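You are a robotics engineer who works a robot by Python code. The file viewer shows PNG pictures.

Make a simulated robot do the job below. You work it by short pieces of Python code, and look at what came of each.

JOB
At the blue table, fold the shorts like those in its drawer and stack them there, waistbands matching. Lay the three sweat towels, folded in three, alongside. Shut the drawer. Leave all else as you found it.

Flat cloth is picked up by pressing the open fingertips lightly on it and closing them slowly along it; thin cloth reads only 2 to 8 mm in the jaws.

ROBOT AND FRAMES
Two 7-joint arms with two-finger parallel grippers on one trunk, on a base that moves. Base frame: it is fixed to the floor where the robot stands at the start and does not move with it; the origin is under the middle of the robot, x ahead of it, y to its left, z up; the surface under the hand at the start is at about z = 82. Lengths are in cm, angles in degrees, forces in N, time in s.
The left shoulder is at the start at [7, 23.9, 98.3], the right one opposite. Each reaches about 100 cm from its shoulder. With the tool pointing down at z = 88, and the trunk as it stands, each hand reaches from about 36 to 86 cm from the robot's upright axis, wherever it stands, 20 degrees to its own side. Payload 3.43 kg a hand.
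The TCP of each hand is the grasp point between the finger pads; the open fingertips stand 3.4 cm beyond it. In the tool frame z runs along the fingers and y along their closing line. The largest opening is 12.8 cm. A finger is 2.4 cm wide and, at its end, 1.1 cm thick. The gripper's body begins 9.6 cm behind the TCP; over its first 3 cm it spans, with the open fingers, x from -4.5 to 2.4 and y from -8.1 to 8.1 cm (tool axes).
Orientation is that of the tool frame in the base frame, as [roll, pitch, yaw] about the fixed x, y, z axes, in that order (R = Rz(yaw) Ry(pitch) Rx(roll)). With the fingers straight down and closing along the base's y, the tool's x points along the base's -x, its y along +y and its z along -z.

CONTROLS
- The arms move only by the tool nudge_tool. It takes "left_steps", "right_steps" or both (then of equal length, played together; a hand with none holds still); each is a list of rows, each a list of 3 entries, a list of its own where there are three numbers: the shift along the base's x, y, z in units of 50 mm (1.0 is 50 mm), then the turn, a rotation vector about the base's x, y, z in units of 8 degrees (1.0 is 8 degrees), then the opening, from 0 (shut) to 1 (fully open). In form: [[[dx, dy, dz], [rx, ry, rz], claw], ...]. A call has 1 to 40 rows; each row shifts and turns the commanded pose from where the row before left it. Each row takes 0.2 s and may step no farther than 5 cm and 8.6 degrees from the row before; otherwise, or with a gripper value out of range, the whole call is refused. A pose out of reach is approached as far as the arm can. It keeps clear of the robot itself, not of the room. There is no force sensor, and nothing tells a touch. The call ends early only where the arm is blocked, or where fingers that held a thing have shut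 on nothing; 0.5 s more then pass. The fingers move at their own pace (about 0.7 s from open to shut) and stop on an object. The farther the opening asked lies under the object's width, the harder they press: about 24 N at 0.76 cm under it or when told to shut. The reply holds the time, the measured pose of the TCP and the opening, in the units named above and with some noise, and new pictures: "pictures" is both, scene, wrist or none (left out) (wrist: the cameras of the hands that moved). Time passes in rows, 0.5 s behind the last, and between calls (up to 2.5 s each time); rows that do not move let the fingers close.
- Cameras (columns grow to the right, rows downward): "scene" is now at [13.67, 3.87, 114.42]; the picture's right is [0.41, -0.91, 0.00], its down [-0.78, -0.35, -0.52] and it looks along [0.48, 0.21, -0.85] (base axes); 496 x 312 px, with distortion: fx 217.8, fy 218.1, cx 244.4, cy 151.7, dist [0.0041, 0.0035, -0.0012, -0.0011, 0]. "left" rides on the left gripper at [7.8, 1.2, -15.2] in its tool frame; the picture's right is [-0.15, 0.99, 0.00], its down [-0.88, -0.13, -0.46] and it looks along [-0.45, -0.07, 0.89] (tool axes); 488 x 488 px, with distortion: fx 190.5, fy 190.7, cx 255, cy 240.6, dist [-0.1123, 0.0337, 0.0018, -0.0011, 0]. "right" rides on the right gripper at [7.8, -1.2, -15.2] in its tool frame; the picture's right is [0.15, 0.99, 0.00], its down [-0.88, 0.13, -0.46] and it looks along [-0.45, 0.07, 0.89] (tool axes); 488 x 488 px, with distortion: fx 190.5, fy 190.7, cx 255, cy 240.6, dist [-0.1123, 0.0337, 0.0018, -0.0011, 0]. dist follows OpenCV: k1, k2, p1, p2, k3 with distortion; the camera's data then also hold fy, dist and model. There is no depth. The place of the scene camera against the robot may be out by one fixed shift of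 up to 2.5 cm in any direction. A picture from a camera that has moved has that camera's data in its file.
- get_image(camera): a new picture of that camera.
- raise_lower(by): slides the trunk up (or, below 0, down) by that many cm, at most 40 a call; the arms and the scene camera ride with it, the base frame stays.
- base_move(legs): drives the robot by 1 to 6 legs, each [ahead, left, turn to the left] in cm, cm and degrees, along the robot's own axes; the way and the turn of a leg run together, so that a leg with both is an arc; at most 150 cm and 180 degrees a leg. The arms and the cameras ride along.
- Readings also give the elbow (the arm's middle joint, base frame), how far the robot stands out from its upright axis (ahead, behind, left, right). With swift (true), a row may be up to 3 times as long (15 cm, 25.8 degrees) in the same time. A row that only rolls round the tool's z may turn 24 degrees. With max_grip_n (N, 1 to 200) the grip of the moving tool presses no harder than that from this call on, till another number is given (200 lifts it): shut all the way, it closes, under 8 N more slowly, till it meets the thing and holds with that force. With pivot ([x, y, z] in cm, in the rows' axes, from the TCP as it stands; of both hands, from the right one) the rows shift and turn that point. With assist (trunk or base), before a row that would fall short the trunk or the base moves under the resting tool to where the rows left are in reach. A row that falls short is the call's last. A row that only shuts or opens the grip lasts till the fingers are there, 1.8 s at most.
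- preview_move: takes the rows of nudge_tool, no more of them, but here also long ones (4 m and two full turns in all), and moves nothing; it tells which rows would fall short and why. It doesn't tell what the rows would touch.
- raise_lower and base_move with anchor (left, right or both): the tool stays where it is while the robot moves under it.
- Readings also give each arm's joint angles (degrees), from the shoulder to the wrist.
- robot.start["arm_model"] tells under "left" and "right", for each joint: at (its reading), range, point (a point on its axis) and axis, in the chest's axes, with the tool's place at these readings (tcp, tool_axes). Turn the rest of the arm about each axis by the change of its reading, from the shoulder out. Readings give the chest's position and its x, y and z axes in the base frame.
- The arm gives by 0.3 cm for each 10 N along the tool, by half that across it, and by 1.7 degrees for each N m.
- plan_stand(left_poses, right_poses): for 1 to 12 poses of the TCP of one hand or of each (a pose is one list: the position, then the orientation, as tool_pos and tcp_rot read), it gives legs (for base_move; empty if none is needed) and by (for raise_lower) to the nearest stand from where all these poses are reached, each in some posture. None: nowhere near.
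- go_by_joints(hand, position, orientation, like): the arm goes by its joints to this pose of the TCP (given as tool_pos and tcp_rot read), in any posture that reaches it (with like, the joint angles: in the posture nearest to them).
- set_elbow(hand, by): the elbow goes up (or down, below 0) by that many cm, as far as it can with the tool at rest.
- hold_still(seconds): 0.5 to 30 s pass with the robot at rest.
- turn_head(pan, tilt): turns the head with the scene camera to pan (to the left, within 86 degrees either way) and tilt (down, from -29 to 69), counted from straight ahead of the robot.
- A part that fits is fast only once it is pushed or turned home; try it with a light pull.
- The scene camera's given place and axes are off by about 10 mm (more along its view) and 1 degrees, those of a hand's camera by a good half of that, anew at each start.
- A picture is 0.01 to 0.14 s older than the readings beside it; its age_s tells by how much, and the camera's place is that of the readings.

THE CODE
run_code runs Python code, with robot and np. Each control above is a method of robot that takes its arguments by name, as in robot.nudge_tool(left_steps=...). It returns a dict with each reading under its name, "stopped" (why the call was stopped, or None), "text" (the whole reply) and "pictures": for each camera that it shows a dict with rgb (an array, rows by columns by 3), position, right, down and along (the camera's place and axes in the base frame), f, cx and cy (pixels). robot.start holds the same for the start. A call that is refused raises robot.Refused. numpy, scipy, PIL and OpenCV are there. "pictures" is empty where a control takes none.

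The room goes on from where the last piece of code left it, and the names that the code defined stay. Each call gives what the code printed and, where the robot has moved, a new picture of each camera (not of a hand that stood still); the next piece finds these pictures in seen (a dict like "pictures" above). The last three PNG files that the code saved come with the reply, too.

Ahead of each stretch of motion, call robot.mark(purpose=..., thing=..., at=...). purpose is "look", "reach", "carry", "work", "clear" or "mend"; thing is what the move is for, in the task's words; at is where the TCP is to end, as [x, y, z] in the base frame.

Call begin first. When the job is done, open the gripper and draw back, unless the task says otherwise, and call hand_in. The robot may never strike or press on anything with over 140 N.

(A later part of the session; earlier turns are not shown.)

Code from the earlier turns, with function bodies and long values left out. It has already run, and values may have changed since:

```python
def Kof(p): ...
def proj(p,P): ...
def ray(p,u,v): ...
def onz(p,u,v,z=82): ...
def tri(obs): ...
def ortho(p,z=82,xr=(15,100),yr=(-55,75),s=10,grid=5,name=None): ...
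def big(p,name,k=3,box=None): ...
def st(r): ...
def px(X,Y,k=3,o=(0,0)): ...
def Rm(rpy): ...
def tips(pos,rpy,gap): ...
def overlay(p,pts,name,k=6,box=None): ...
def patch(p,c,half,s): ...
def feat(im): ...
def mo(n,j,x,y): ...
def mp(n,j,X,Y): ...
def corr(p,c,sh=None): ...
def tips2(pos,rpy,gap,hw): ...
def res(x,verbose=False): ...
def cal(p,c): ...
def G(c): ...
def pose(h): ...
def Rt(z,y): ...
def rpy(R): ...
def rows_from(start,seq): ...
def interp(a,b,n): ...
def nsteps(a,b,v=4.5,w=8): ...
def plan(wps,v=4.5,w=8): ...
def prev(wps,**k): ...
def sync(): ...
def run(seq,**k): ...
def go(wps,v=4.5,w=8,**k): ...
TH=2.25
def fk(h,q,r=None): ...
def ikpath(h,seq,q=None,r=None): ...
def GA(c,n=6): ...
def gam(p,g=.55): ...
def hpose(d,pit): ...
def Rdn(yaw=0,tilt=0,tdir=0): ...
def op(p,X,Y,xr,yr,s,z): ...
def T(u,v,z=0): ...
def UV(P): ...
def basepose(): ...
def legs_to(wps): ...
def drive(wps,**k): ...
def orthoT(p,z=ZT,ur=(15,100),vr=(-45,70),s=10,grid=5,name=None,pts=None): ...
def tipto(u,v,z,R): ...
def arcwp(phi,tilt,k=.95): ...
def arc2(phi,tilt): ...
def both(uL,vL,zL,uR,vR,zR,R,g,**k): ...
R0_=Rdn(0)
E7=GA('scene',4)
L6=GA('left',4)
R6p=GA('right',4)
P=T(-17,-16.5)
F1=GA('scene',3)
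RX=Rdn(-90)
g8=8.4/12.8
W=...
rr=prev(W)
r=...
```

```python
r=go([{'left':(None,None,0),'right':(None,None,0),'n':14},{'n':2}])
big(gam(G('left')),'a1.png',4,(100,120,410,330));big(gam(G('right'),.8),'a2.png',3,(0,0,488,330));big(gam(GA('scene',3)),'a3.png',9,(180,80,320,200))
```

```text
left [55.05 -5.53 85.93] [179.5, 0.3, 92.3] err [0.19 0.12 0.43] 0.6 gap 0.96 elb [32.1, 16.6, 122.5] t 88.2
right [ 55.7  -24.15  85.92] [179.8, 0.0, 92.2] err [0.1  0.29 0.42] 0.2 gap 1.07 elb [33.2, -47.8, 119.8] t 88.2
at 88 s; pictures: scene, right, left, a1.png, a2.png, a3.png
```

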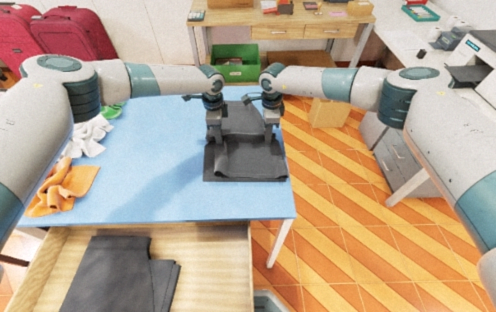

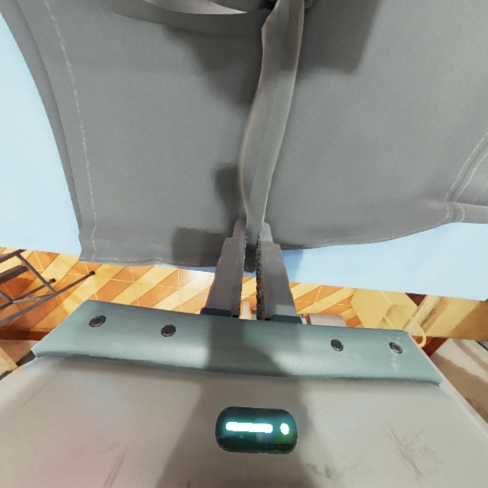

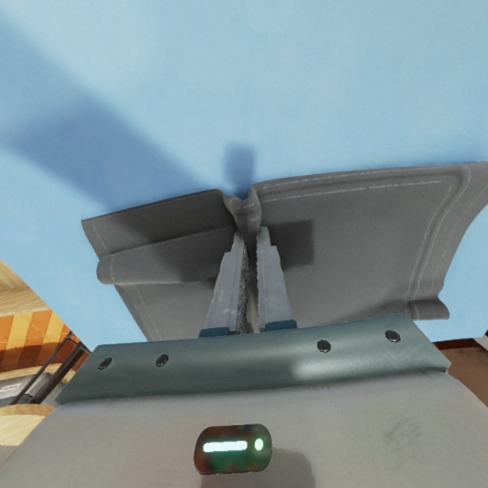

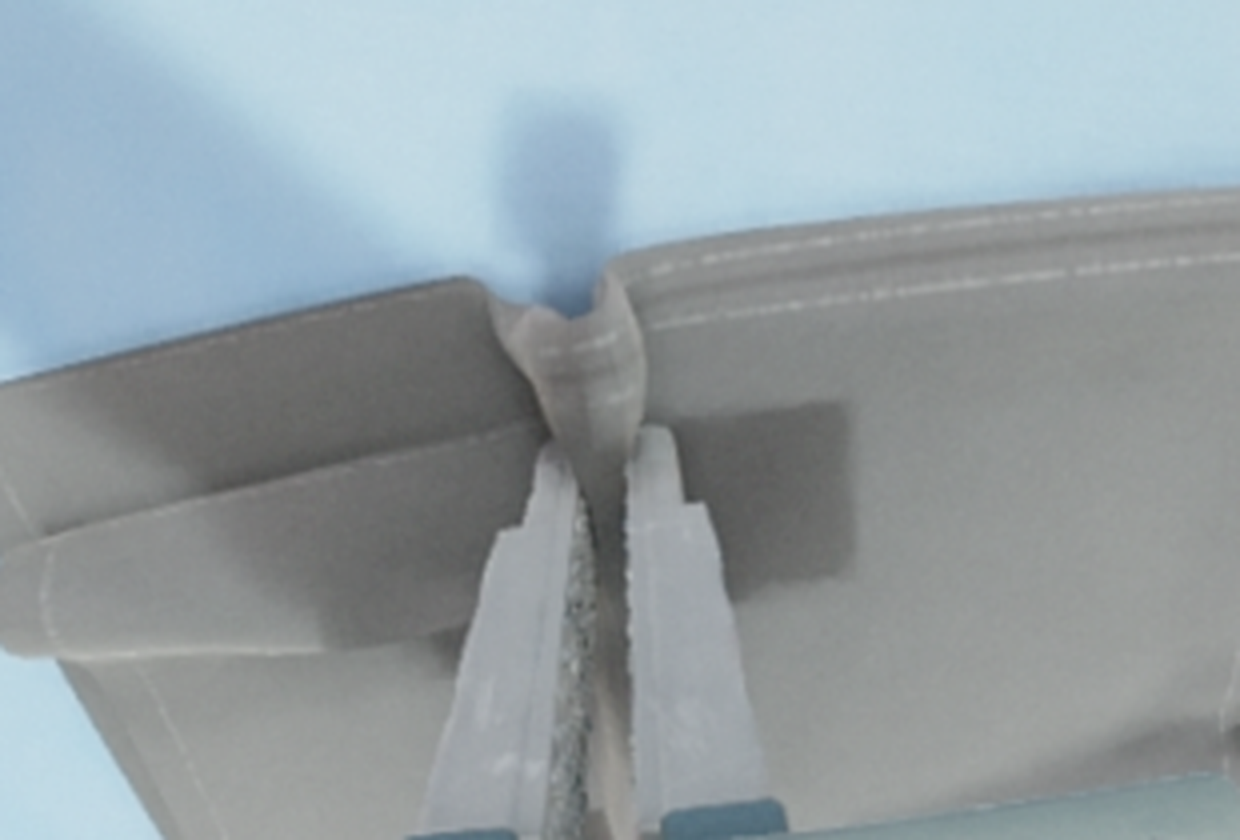

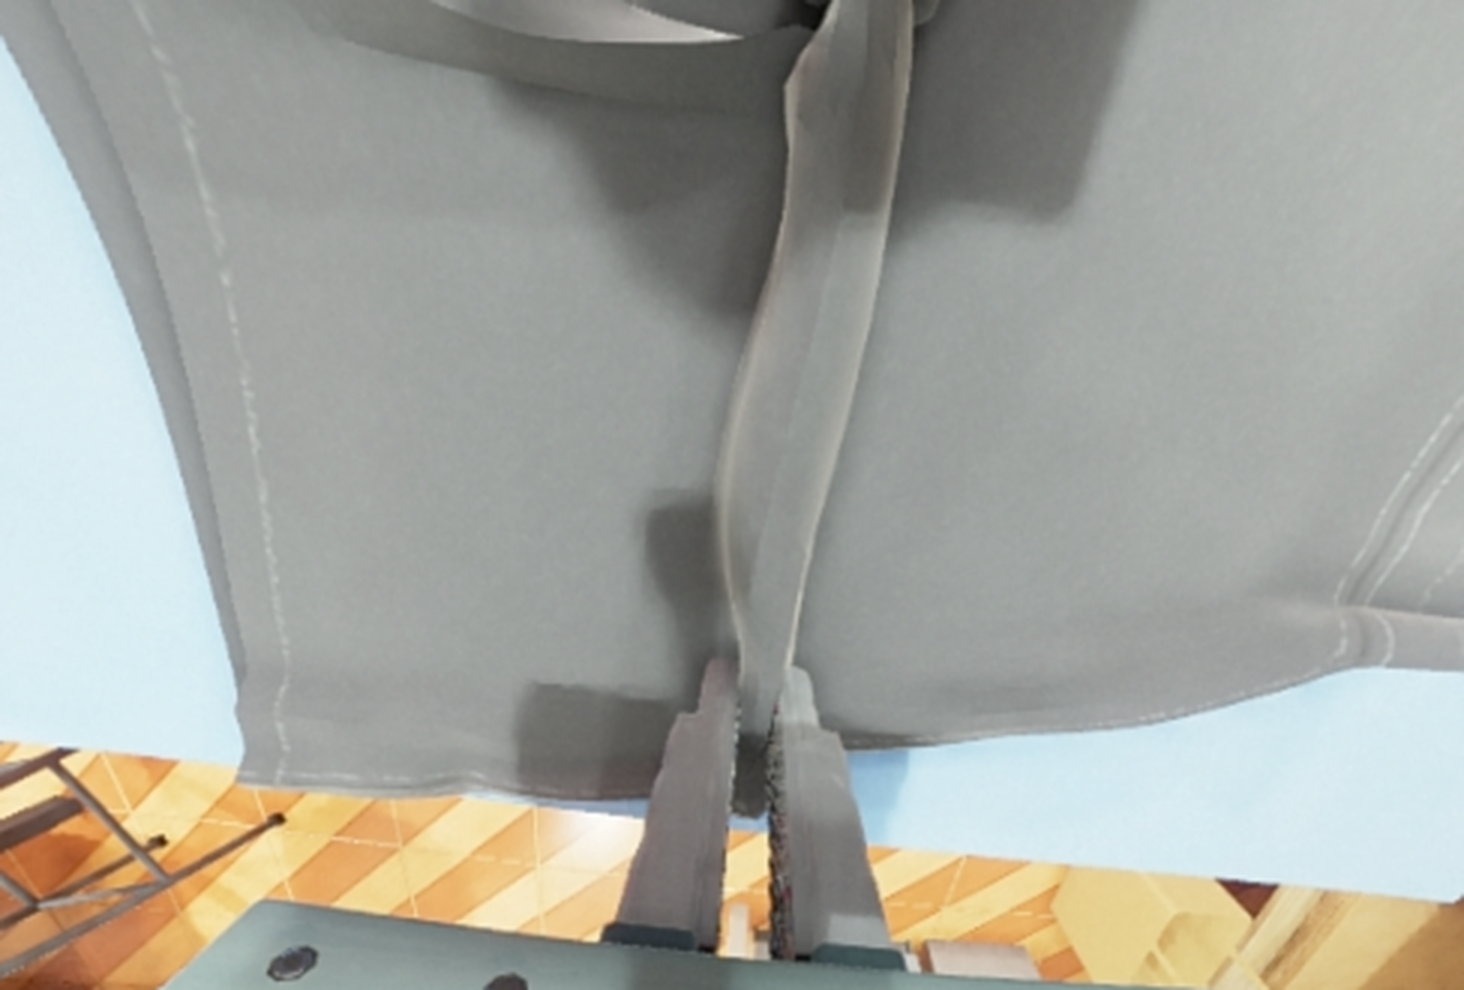

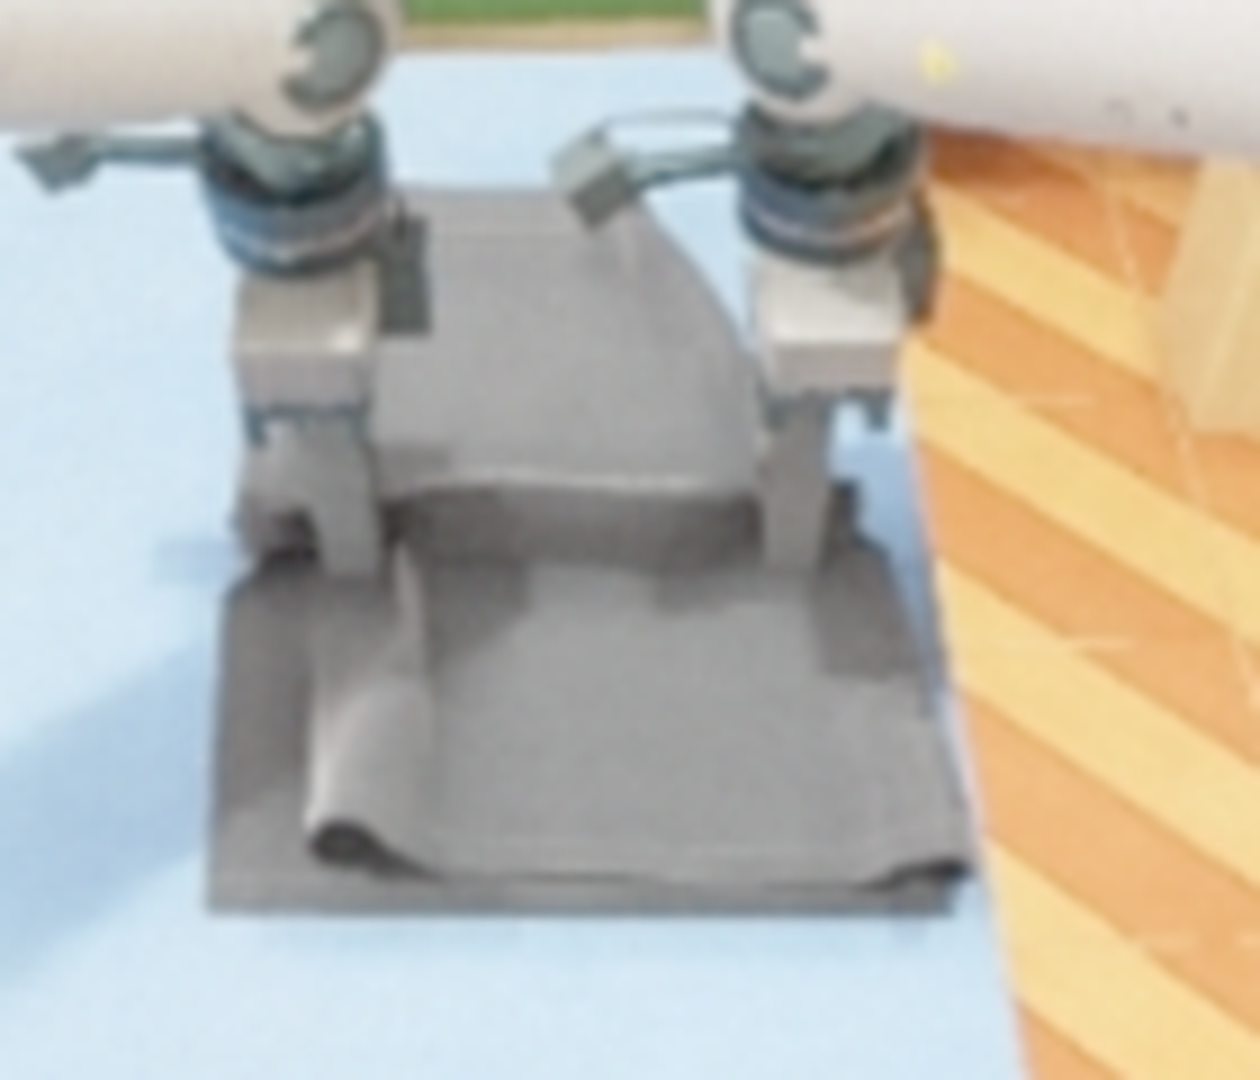

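```python
robot.mark(purpose='work',thing='shorts',at=T(54,-7.6,110.5).tolist())
r=go([both(54.6,-7.8,85,54.6,-26.6,85,RX,0,v=1),both(54.3,-7.7,107,54.3,-26.7,107,RX,0,v=2.2)])
big(gam(G('left')),'a1.png',3);big(gam(GA('scene',3)),'a3.png',7,(160,20,340,200))
```

```text
left [ 54.57  -5.4  110.3 ] [179.9, 0.3, 92.3] err [ 0.01  0.16 -0.1 ] 0.3 gap 0.91 elb [30.91, 19.5, 136.6] t 91.7
right [ 55.38 -24.32 110.37] [-179.9, 0.2, 92.3] err [ 0.07  0.23 -0.03] 0.2 gap 0.91 elb [33.3, -50.4, 133.4] t 91.7
at 93 s; pictures: scene, right, left, a1.png, a3.png
```

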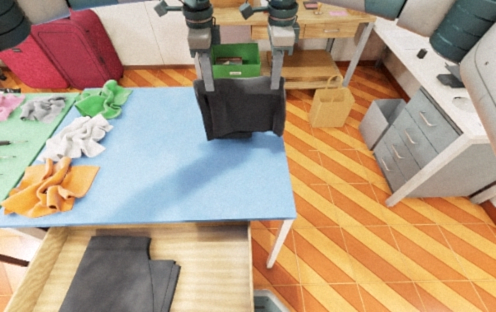

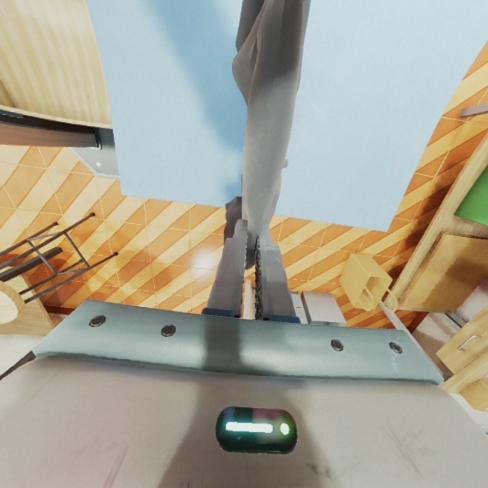

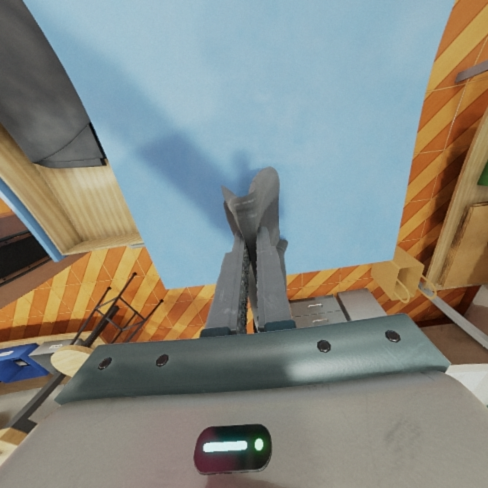

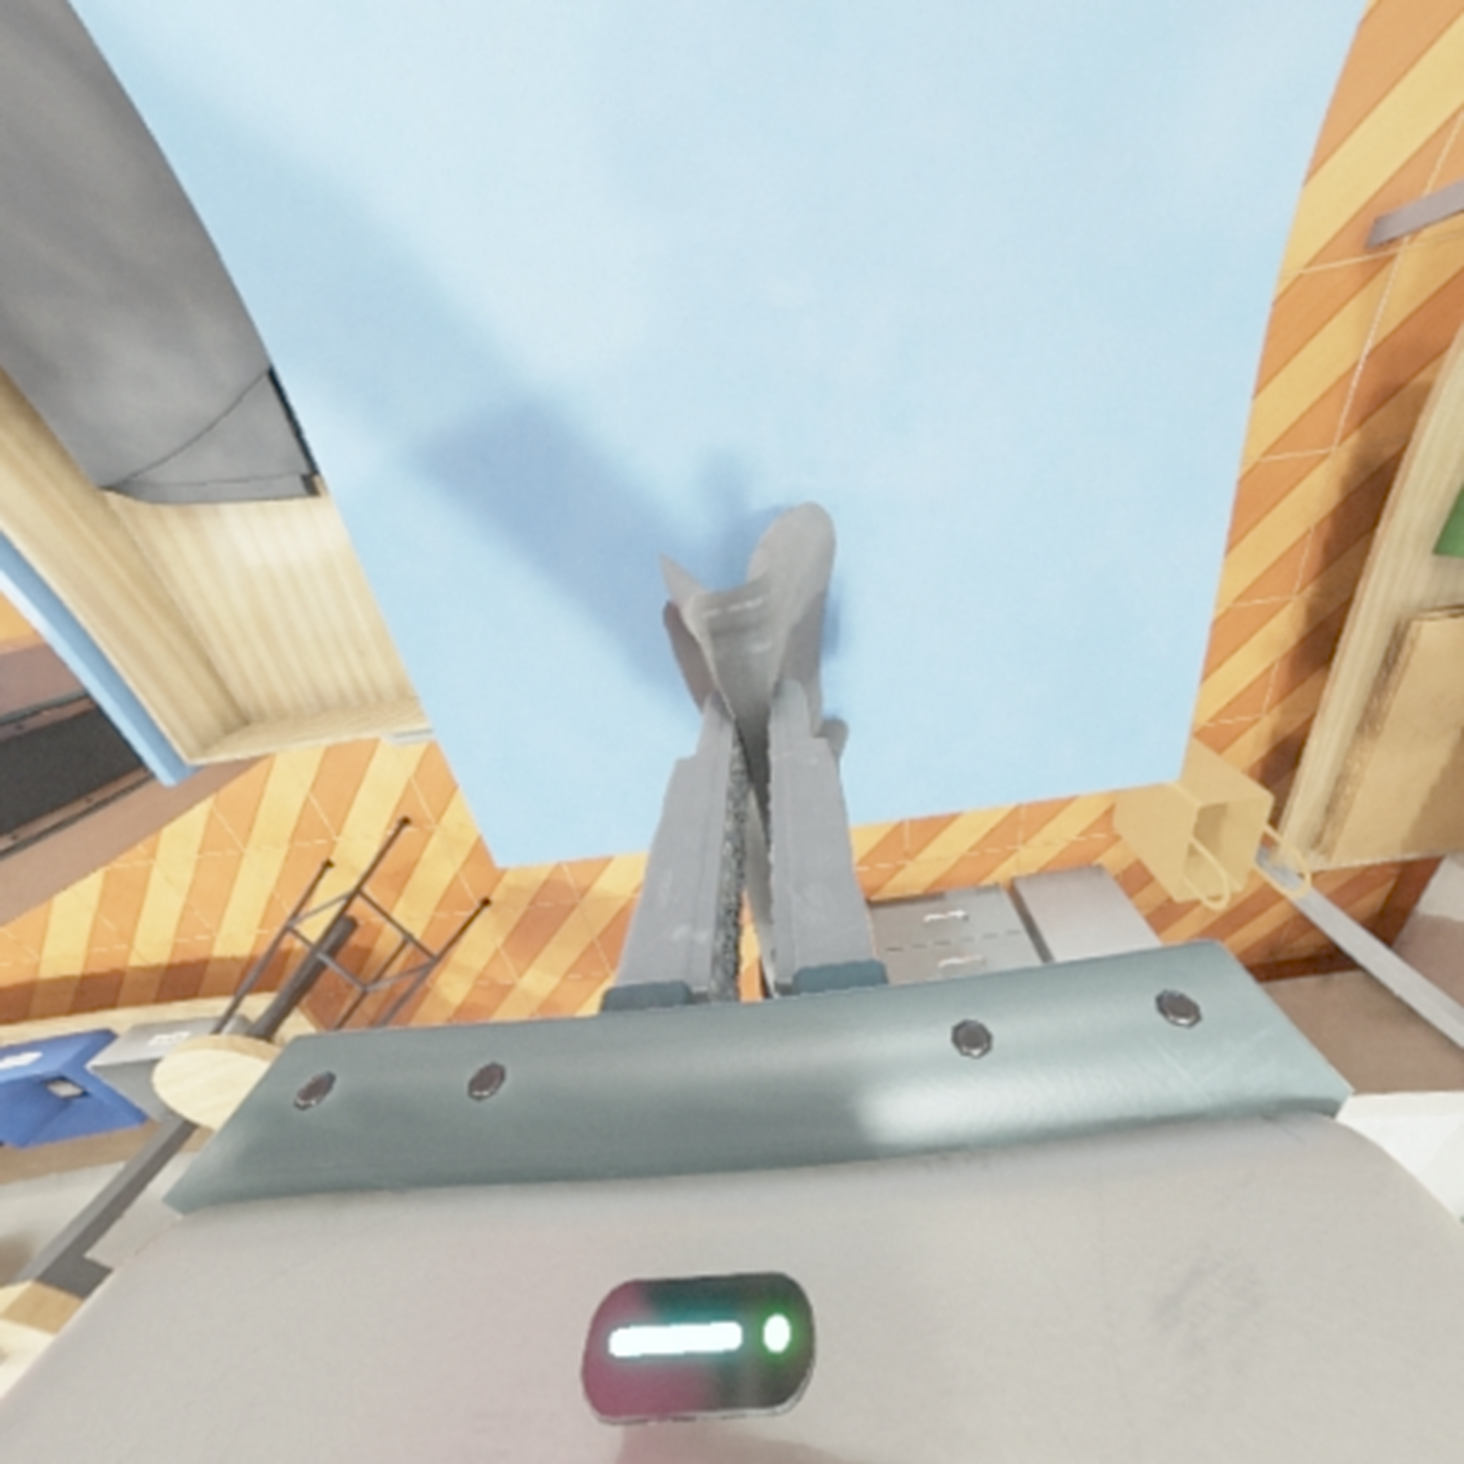

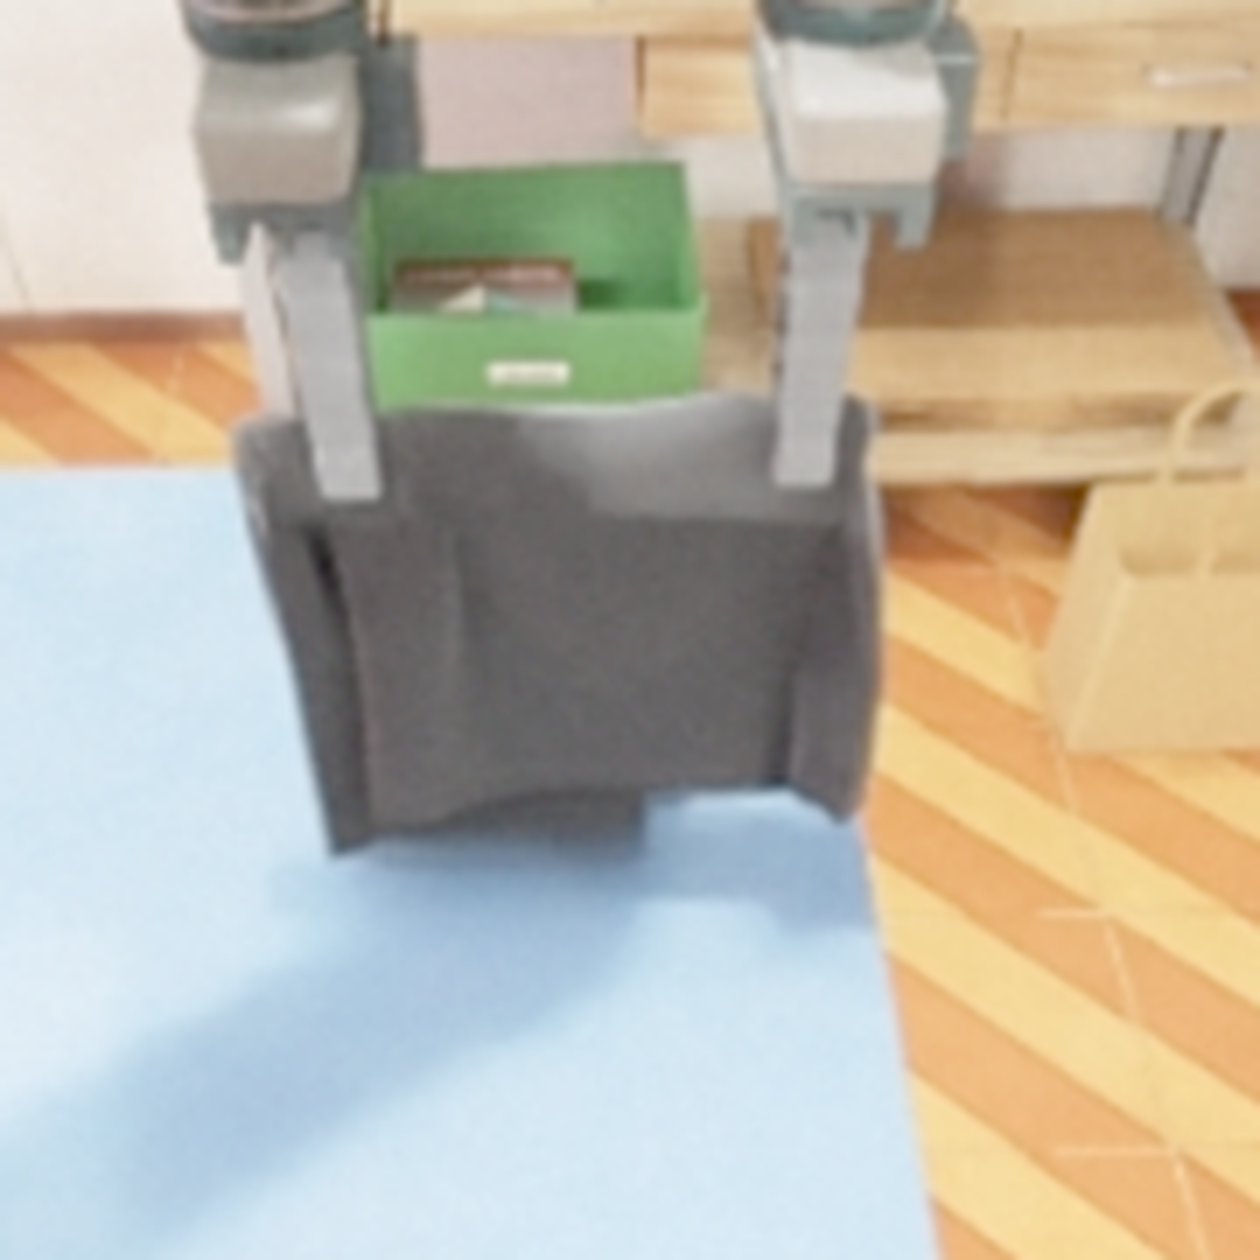

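```python
robot.mark(purpose='carry',thing='shorts',at=[40,28.4,110.4])
r=drive([(-31,18.7,0)])
def Rb(tilt,yaw=-90): return Rdn(yaw-TH,tilt,-TH)
def bb(x,ymid,z,tilt,g=0,half=9.5,**k):
    R=Rb(tilt); return dict(left=(np.array([x,ymid+half,z])-R[:,2]*3.4,R,g),right=(np.array([x,ymid-half,z])-R[:,2]*3.4,R,g),**k)
WS=[bb(38,18.9,105.5,3,v=2),bb(28,18.9,97,12,v=2.2),bb(15,19.2,86,25,v=2.2),bb(7,19.9,79.5,30,v=2),bb(1.5,20.4,76,30,v=1.5),bb(-1.5,20.4,74.5,30,v=1.2)]
prev(WS+[bb(-4,20.4,75,25,.15),bb(-4,20.4,88,10,.3)])
F2=GA('scene',3);big(gam(F2),'a1.png')
```

```text
stopped: None | clock: 95.8 | left_tool_pos: [39.68, 28.22, 110.32] | left_tcp_rot: [179.9, 0.3, 90.7] | left_finger_gap: 0.91 | right_tool_pos: [39.89, 9.24, 110.42] | right_tcp_rot: [-180.0, 0.2, 90.7] | right_finger_gap: 0.91 | robot x, y, heading: [-31.02, 18.4, -0.3] | chest position: [-30.37, 18.76, 128.43]
left hand would fall short: row 34, 35, 36 (row 34: joint 4 at its end (1 is at the shoulder); short by 2.7 cm and 3.0 degrees; the last pose is in reach with the trunk moved by 15.0 cm; with assist the robot looks for a place from which the rows are in reach)
right hand would fall short: row 34, 35, 36 (row 34: joint 4 at its end (1 is at the shoulder); short by 0.8 cm and 1.0 degrees; the last pose is in reach with the trunk moved by 10.0 cm; with assist the robot looks for a place from which the rows are in reach)
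at 96 s; pictures: scene, right, left, a1.png
```

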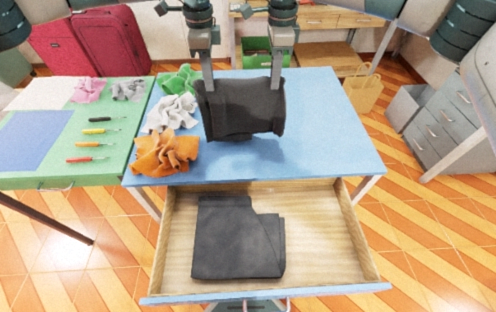

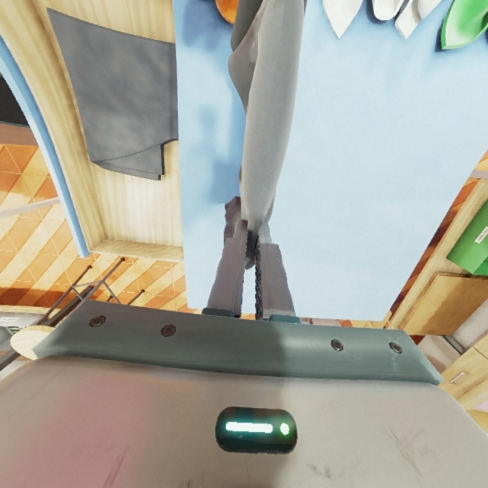

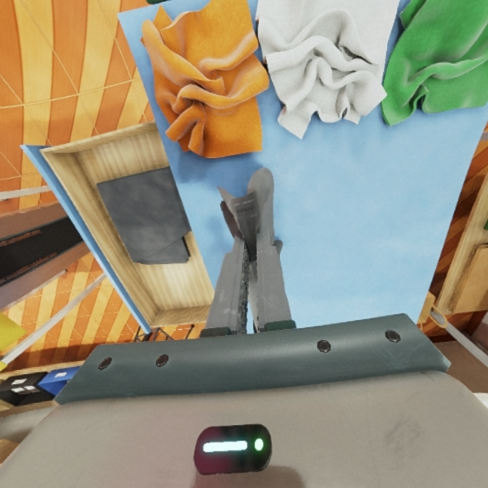

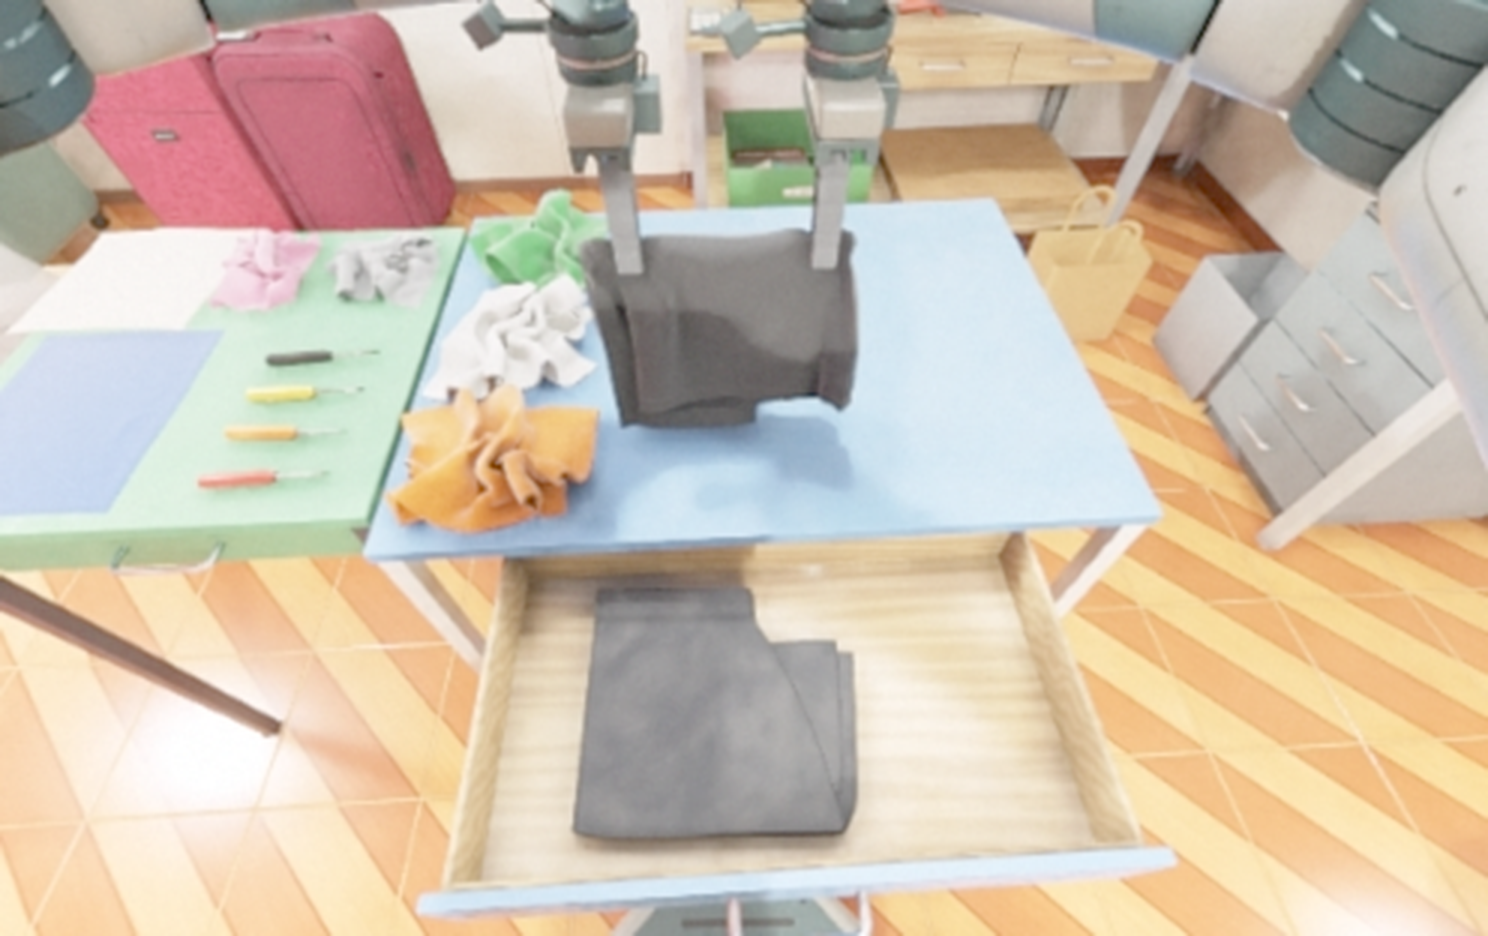

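```python
ortho(gam(F2),z=71.5,xr=(-15,35),yr=(-25,55),s=16,name='o1.png')
robot.mark(purpose='carry',thing='shorts',at=WS[-1]['left'][0].tolist())
r=go(WS[:3])
F3=GA('scene',3);big(gam(F3),'a1.png',6,(130,60,370,300));big(gam(G('left')),'a2.png',3,(0,0,488,340))
```

```text
left [13.49 28.62 89.05] [155.3, 0.1, 90.0] err [-0.07 -0.08 -0.03] 0.3 gap 0.86 elb [15.8, 57.7, 122.6] t 101.5
right [13.54  9.62 89.14] [155.0, -0.2, 90.0] err [-0.02 -0.08  0.06] 0.2 gap 0.81 elb [14.1, -21.7, 117.7] t 101.5
at 102 s; pictures: scene, right, left, o1.png, a1.png, a2.png
```

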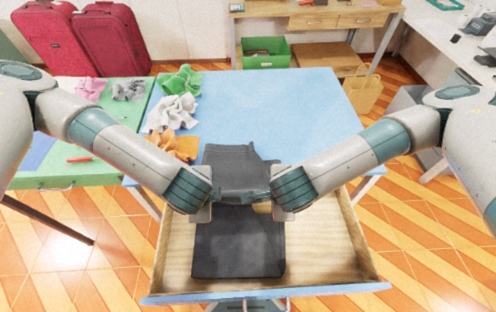

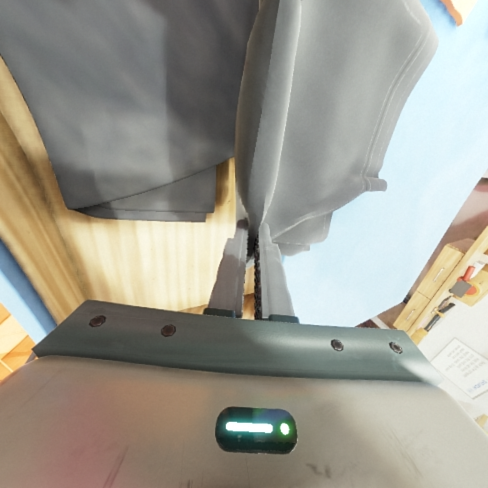

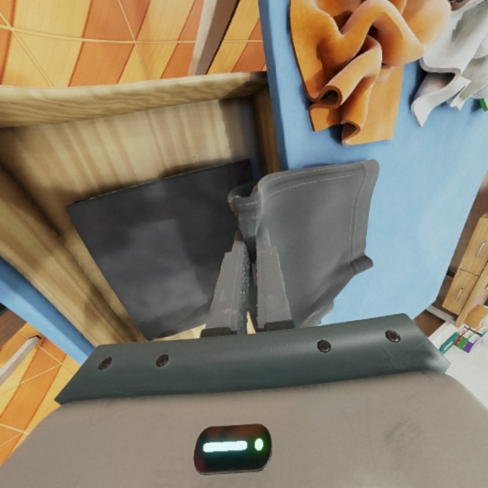

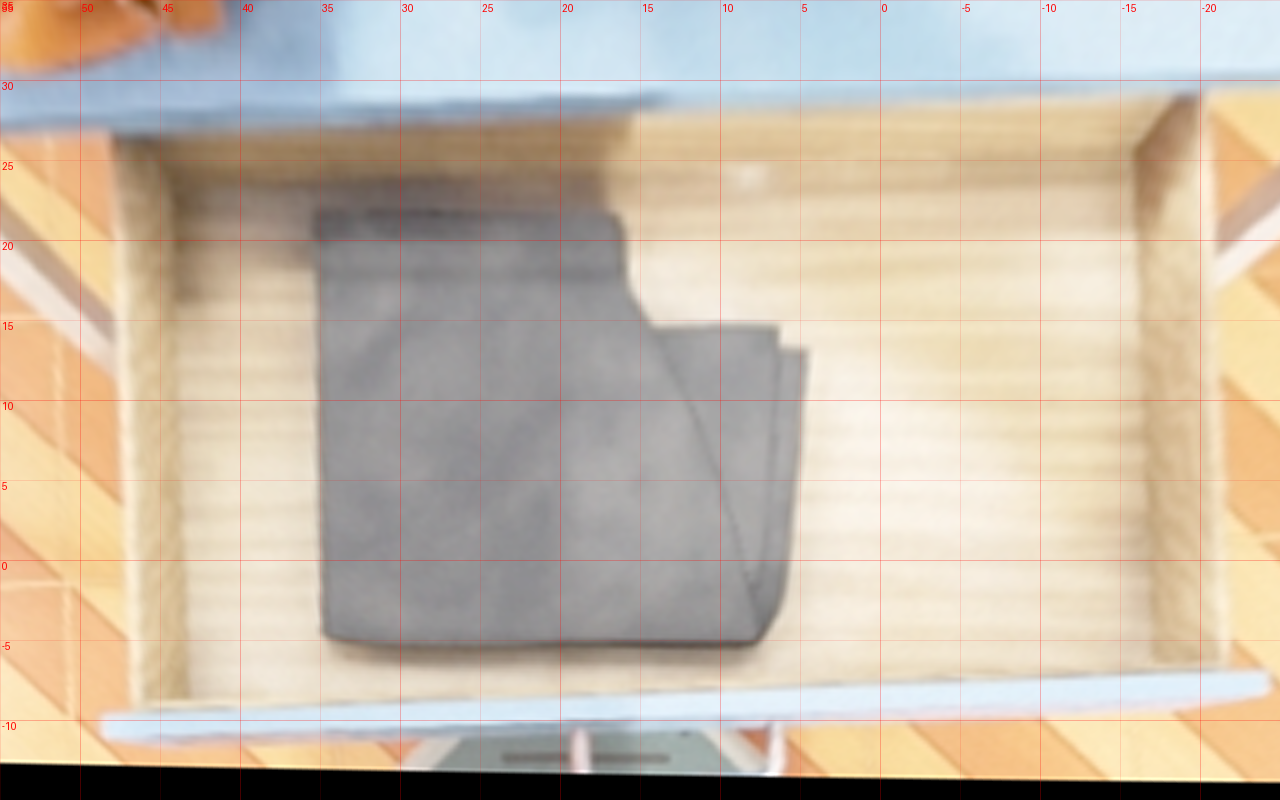

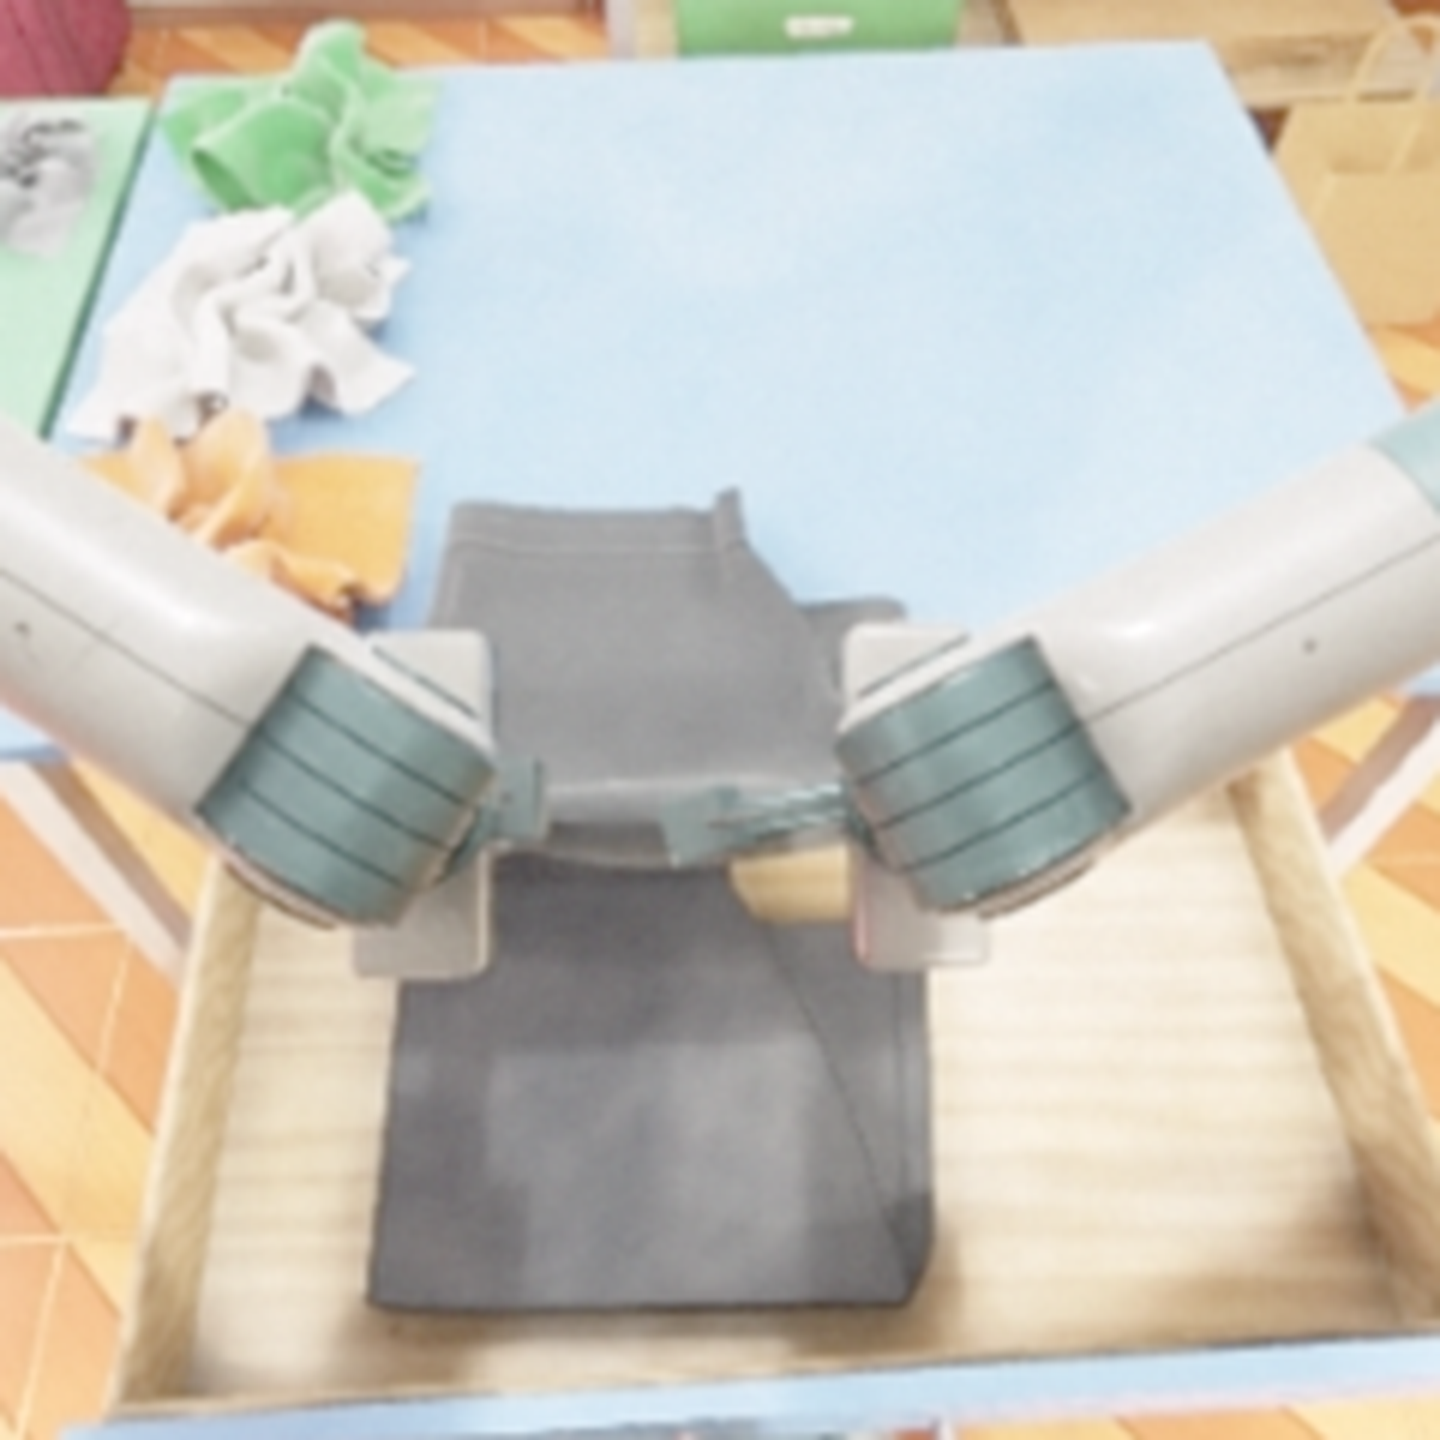

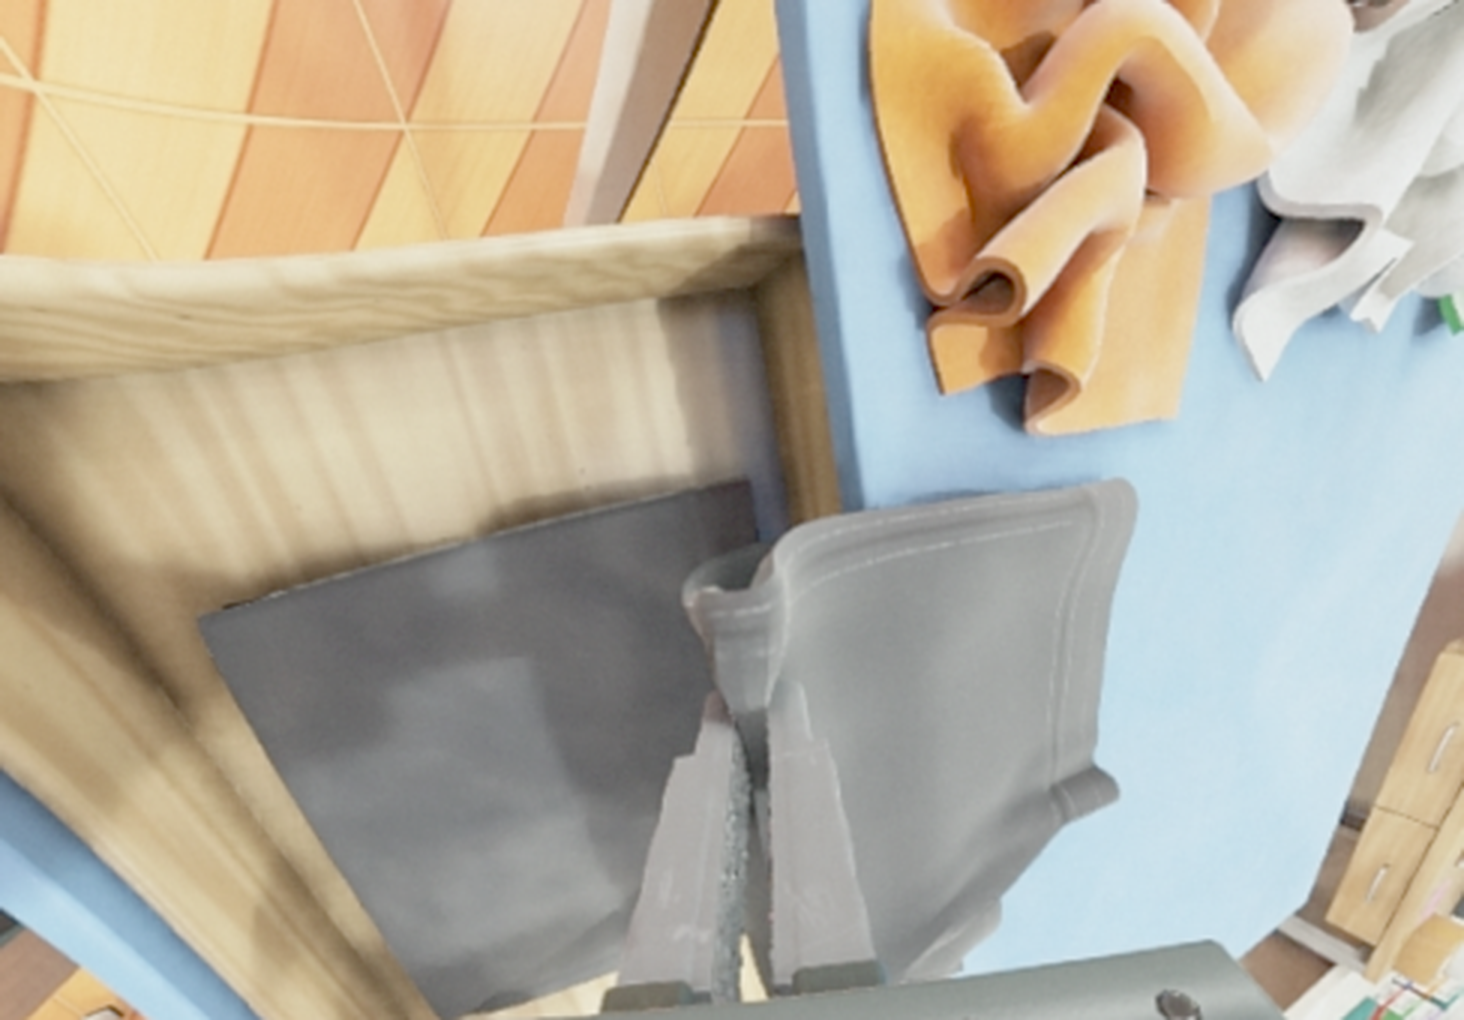

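```python
ortho(gam(F3),z=82.8,xr=(5,50),yr=(0,45),s=20,name='o1.png');ortho(gam(G('left')),z=82.8,xr=(5,50),yr=(0,45),s=20,name='o2.png')
```

```text
at 102 s; pictures: o1.png, o2.png
```

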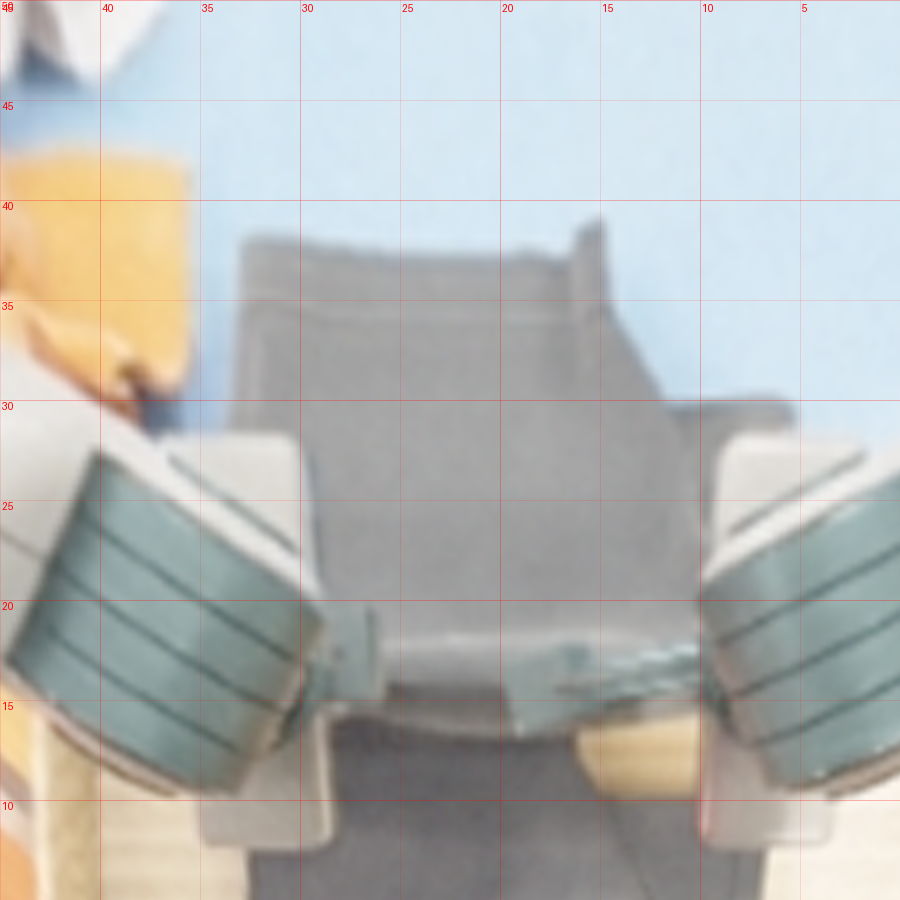

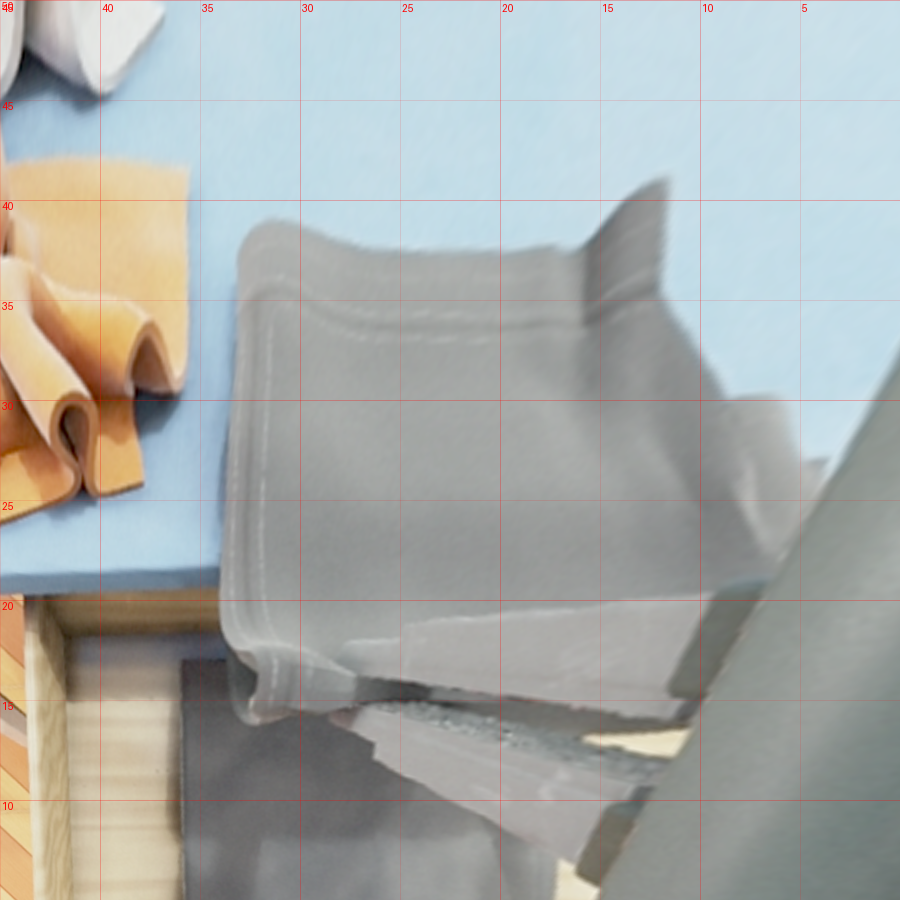

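```python
WS2=[bb(11.5,20.5,82.7,28,v=2),bb(7,21.0,79.3,30,v=2),bb(1.8,21.0,76.2,30,v=1.5),bb(-1.0,20.9,74.8,30,v=1.0)]
r=go(WS2)
F4=GA('scene',3);big(gam(F4),'a1.png',6,(130,100,370,312));big(gam(G('left')),'a2.png',3,(0,0,488,340));big(gam(G('right'),.8),'a3.png',3,(0,0,488,340))
```

```text
left [-2.77 30.38 77.75] [149.8, 0.2, 89.8] err [-0.07 -0.02  0.01] 0.3 gap 0.86 elb [7.0, 56.0, 101.8] t 105.0
right [-2.68 11.34 77.82] [150.0, 0.1, 90.1] err [ 0.02 -0.06  0.08] 0.1 gap 0.81 elb [12.1, -7.9, 105.5] t 105.0
at 105 s; pictures: scene, right, left, a1.png, a2.png, a3.png
```

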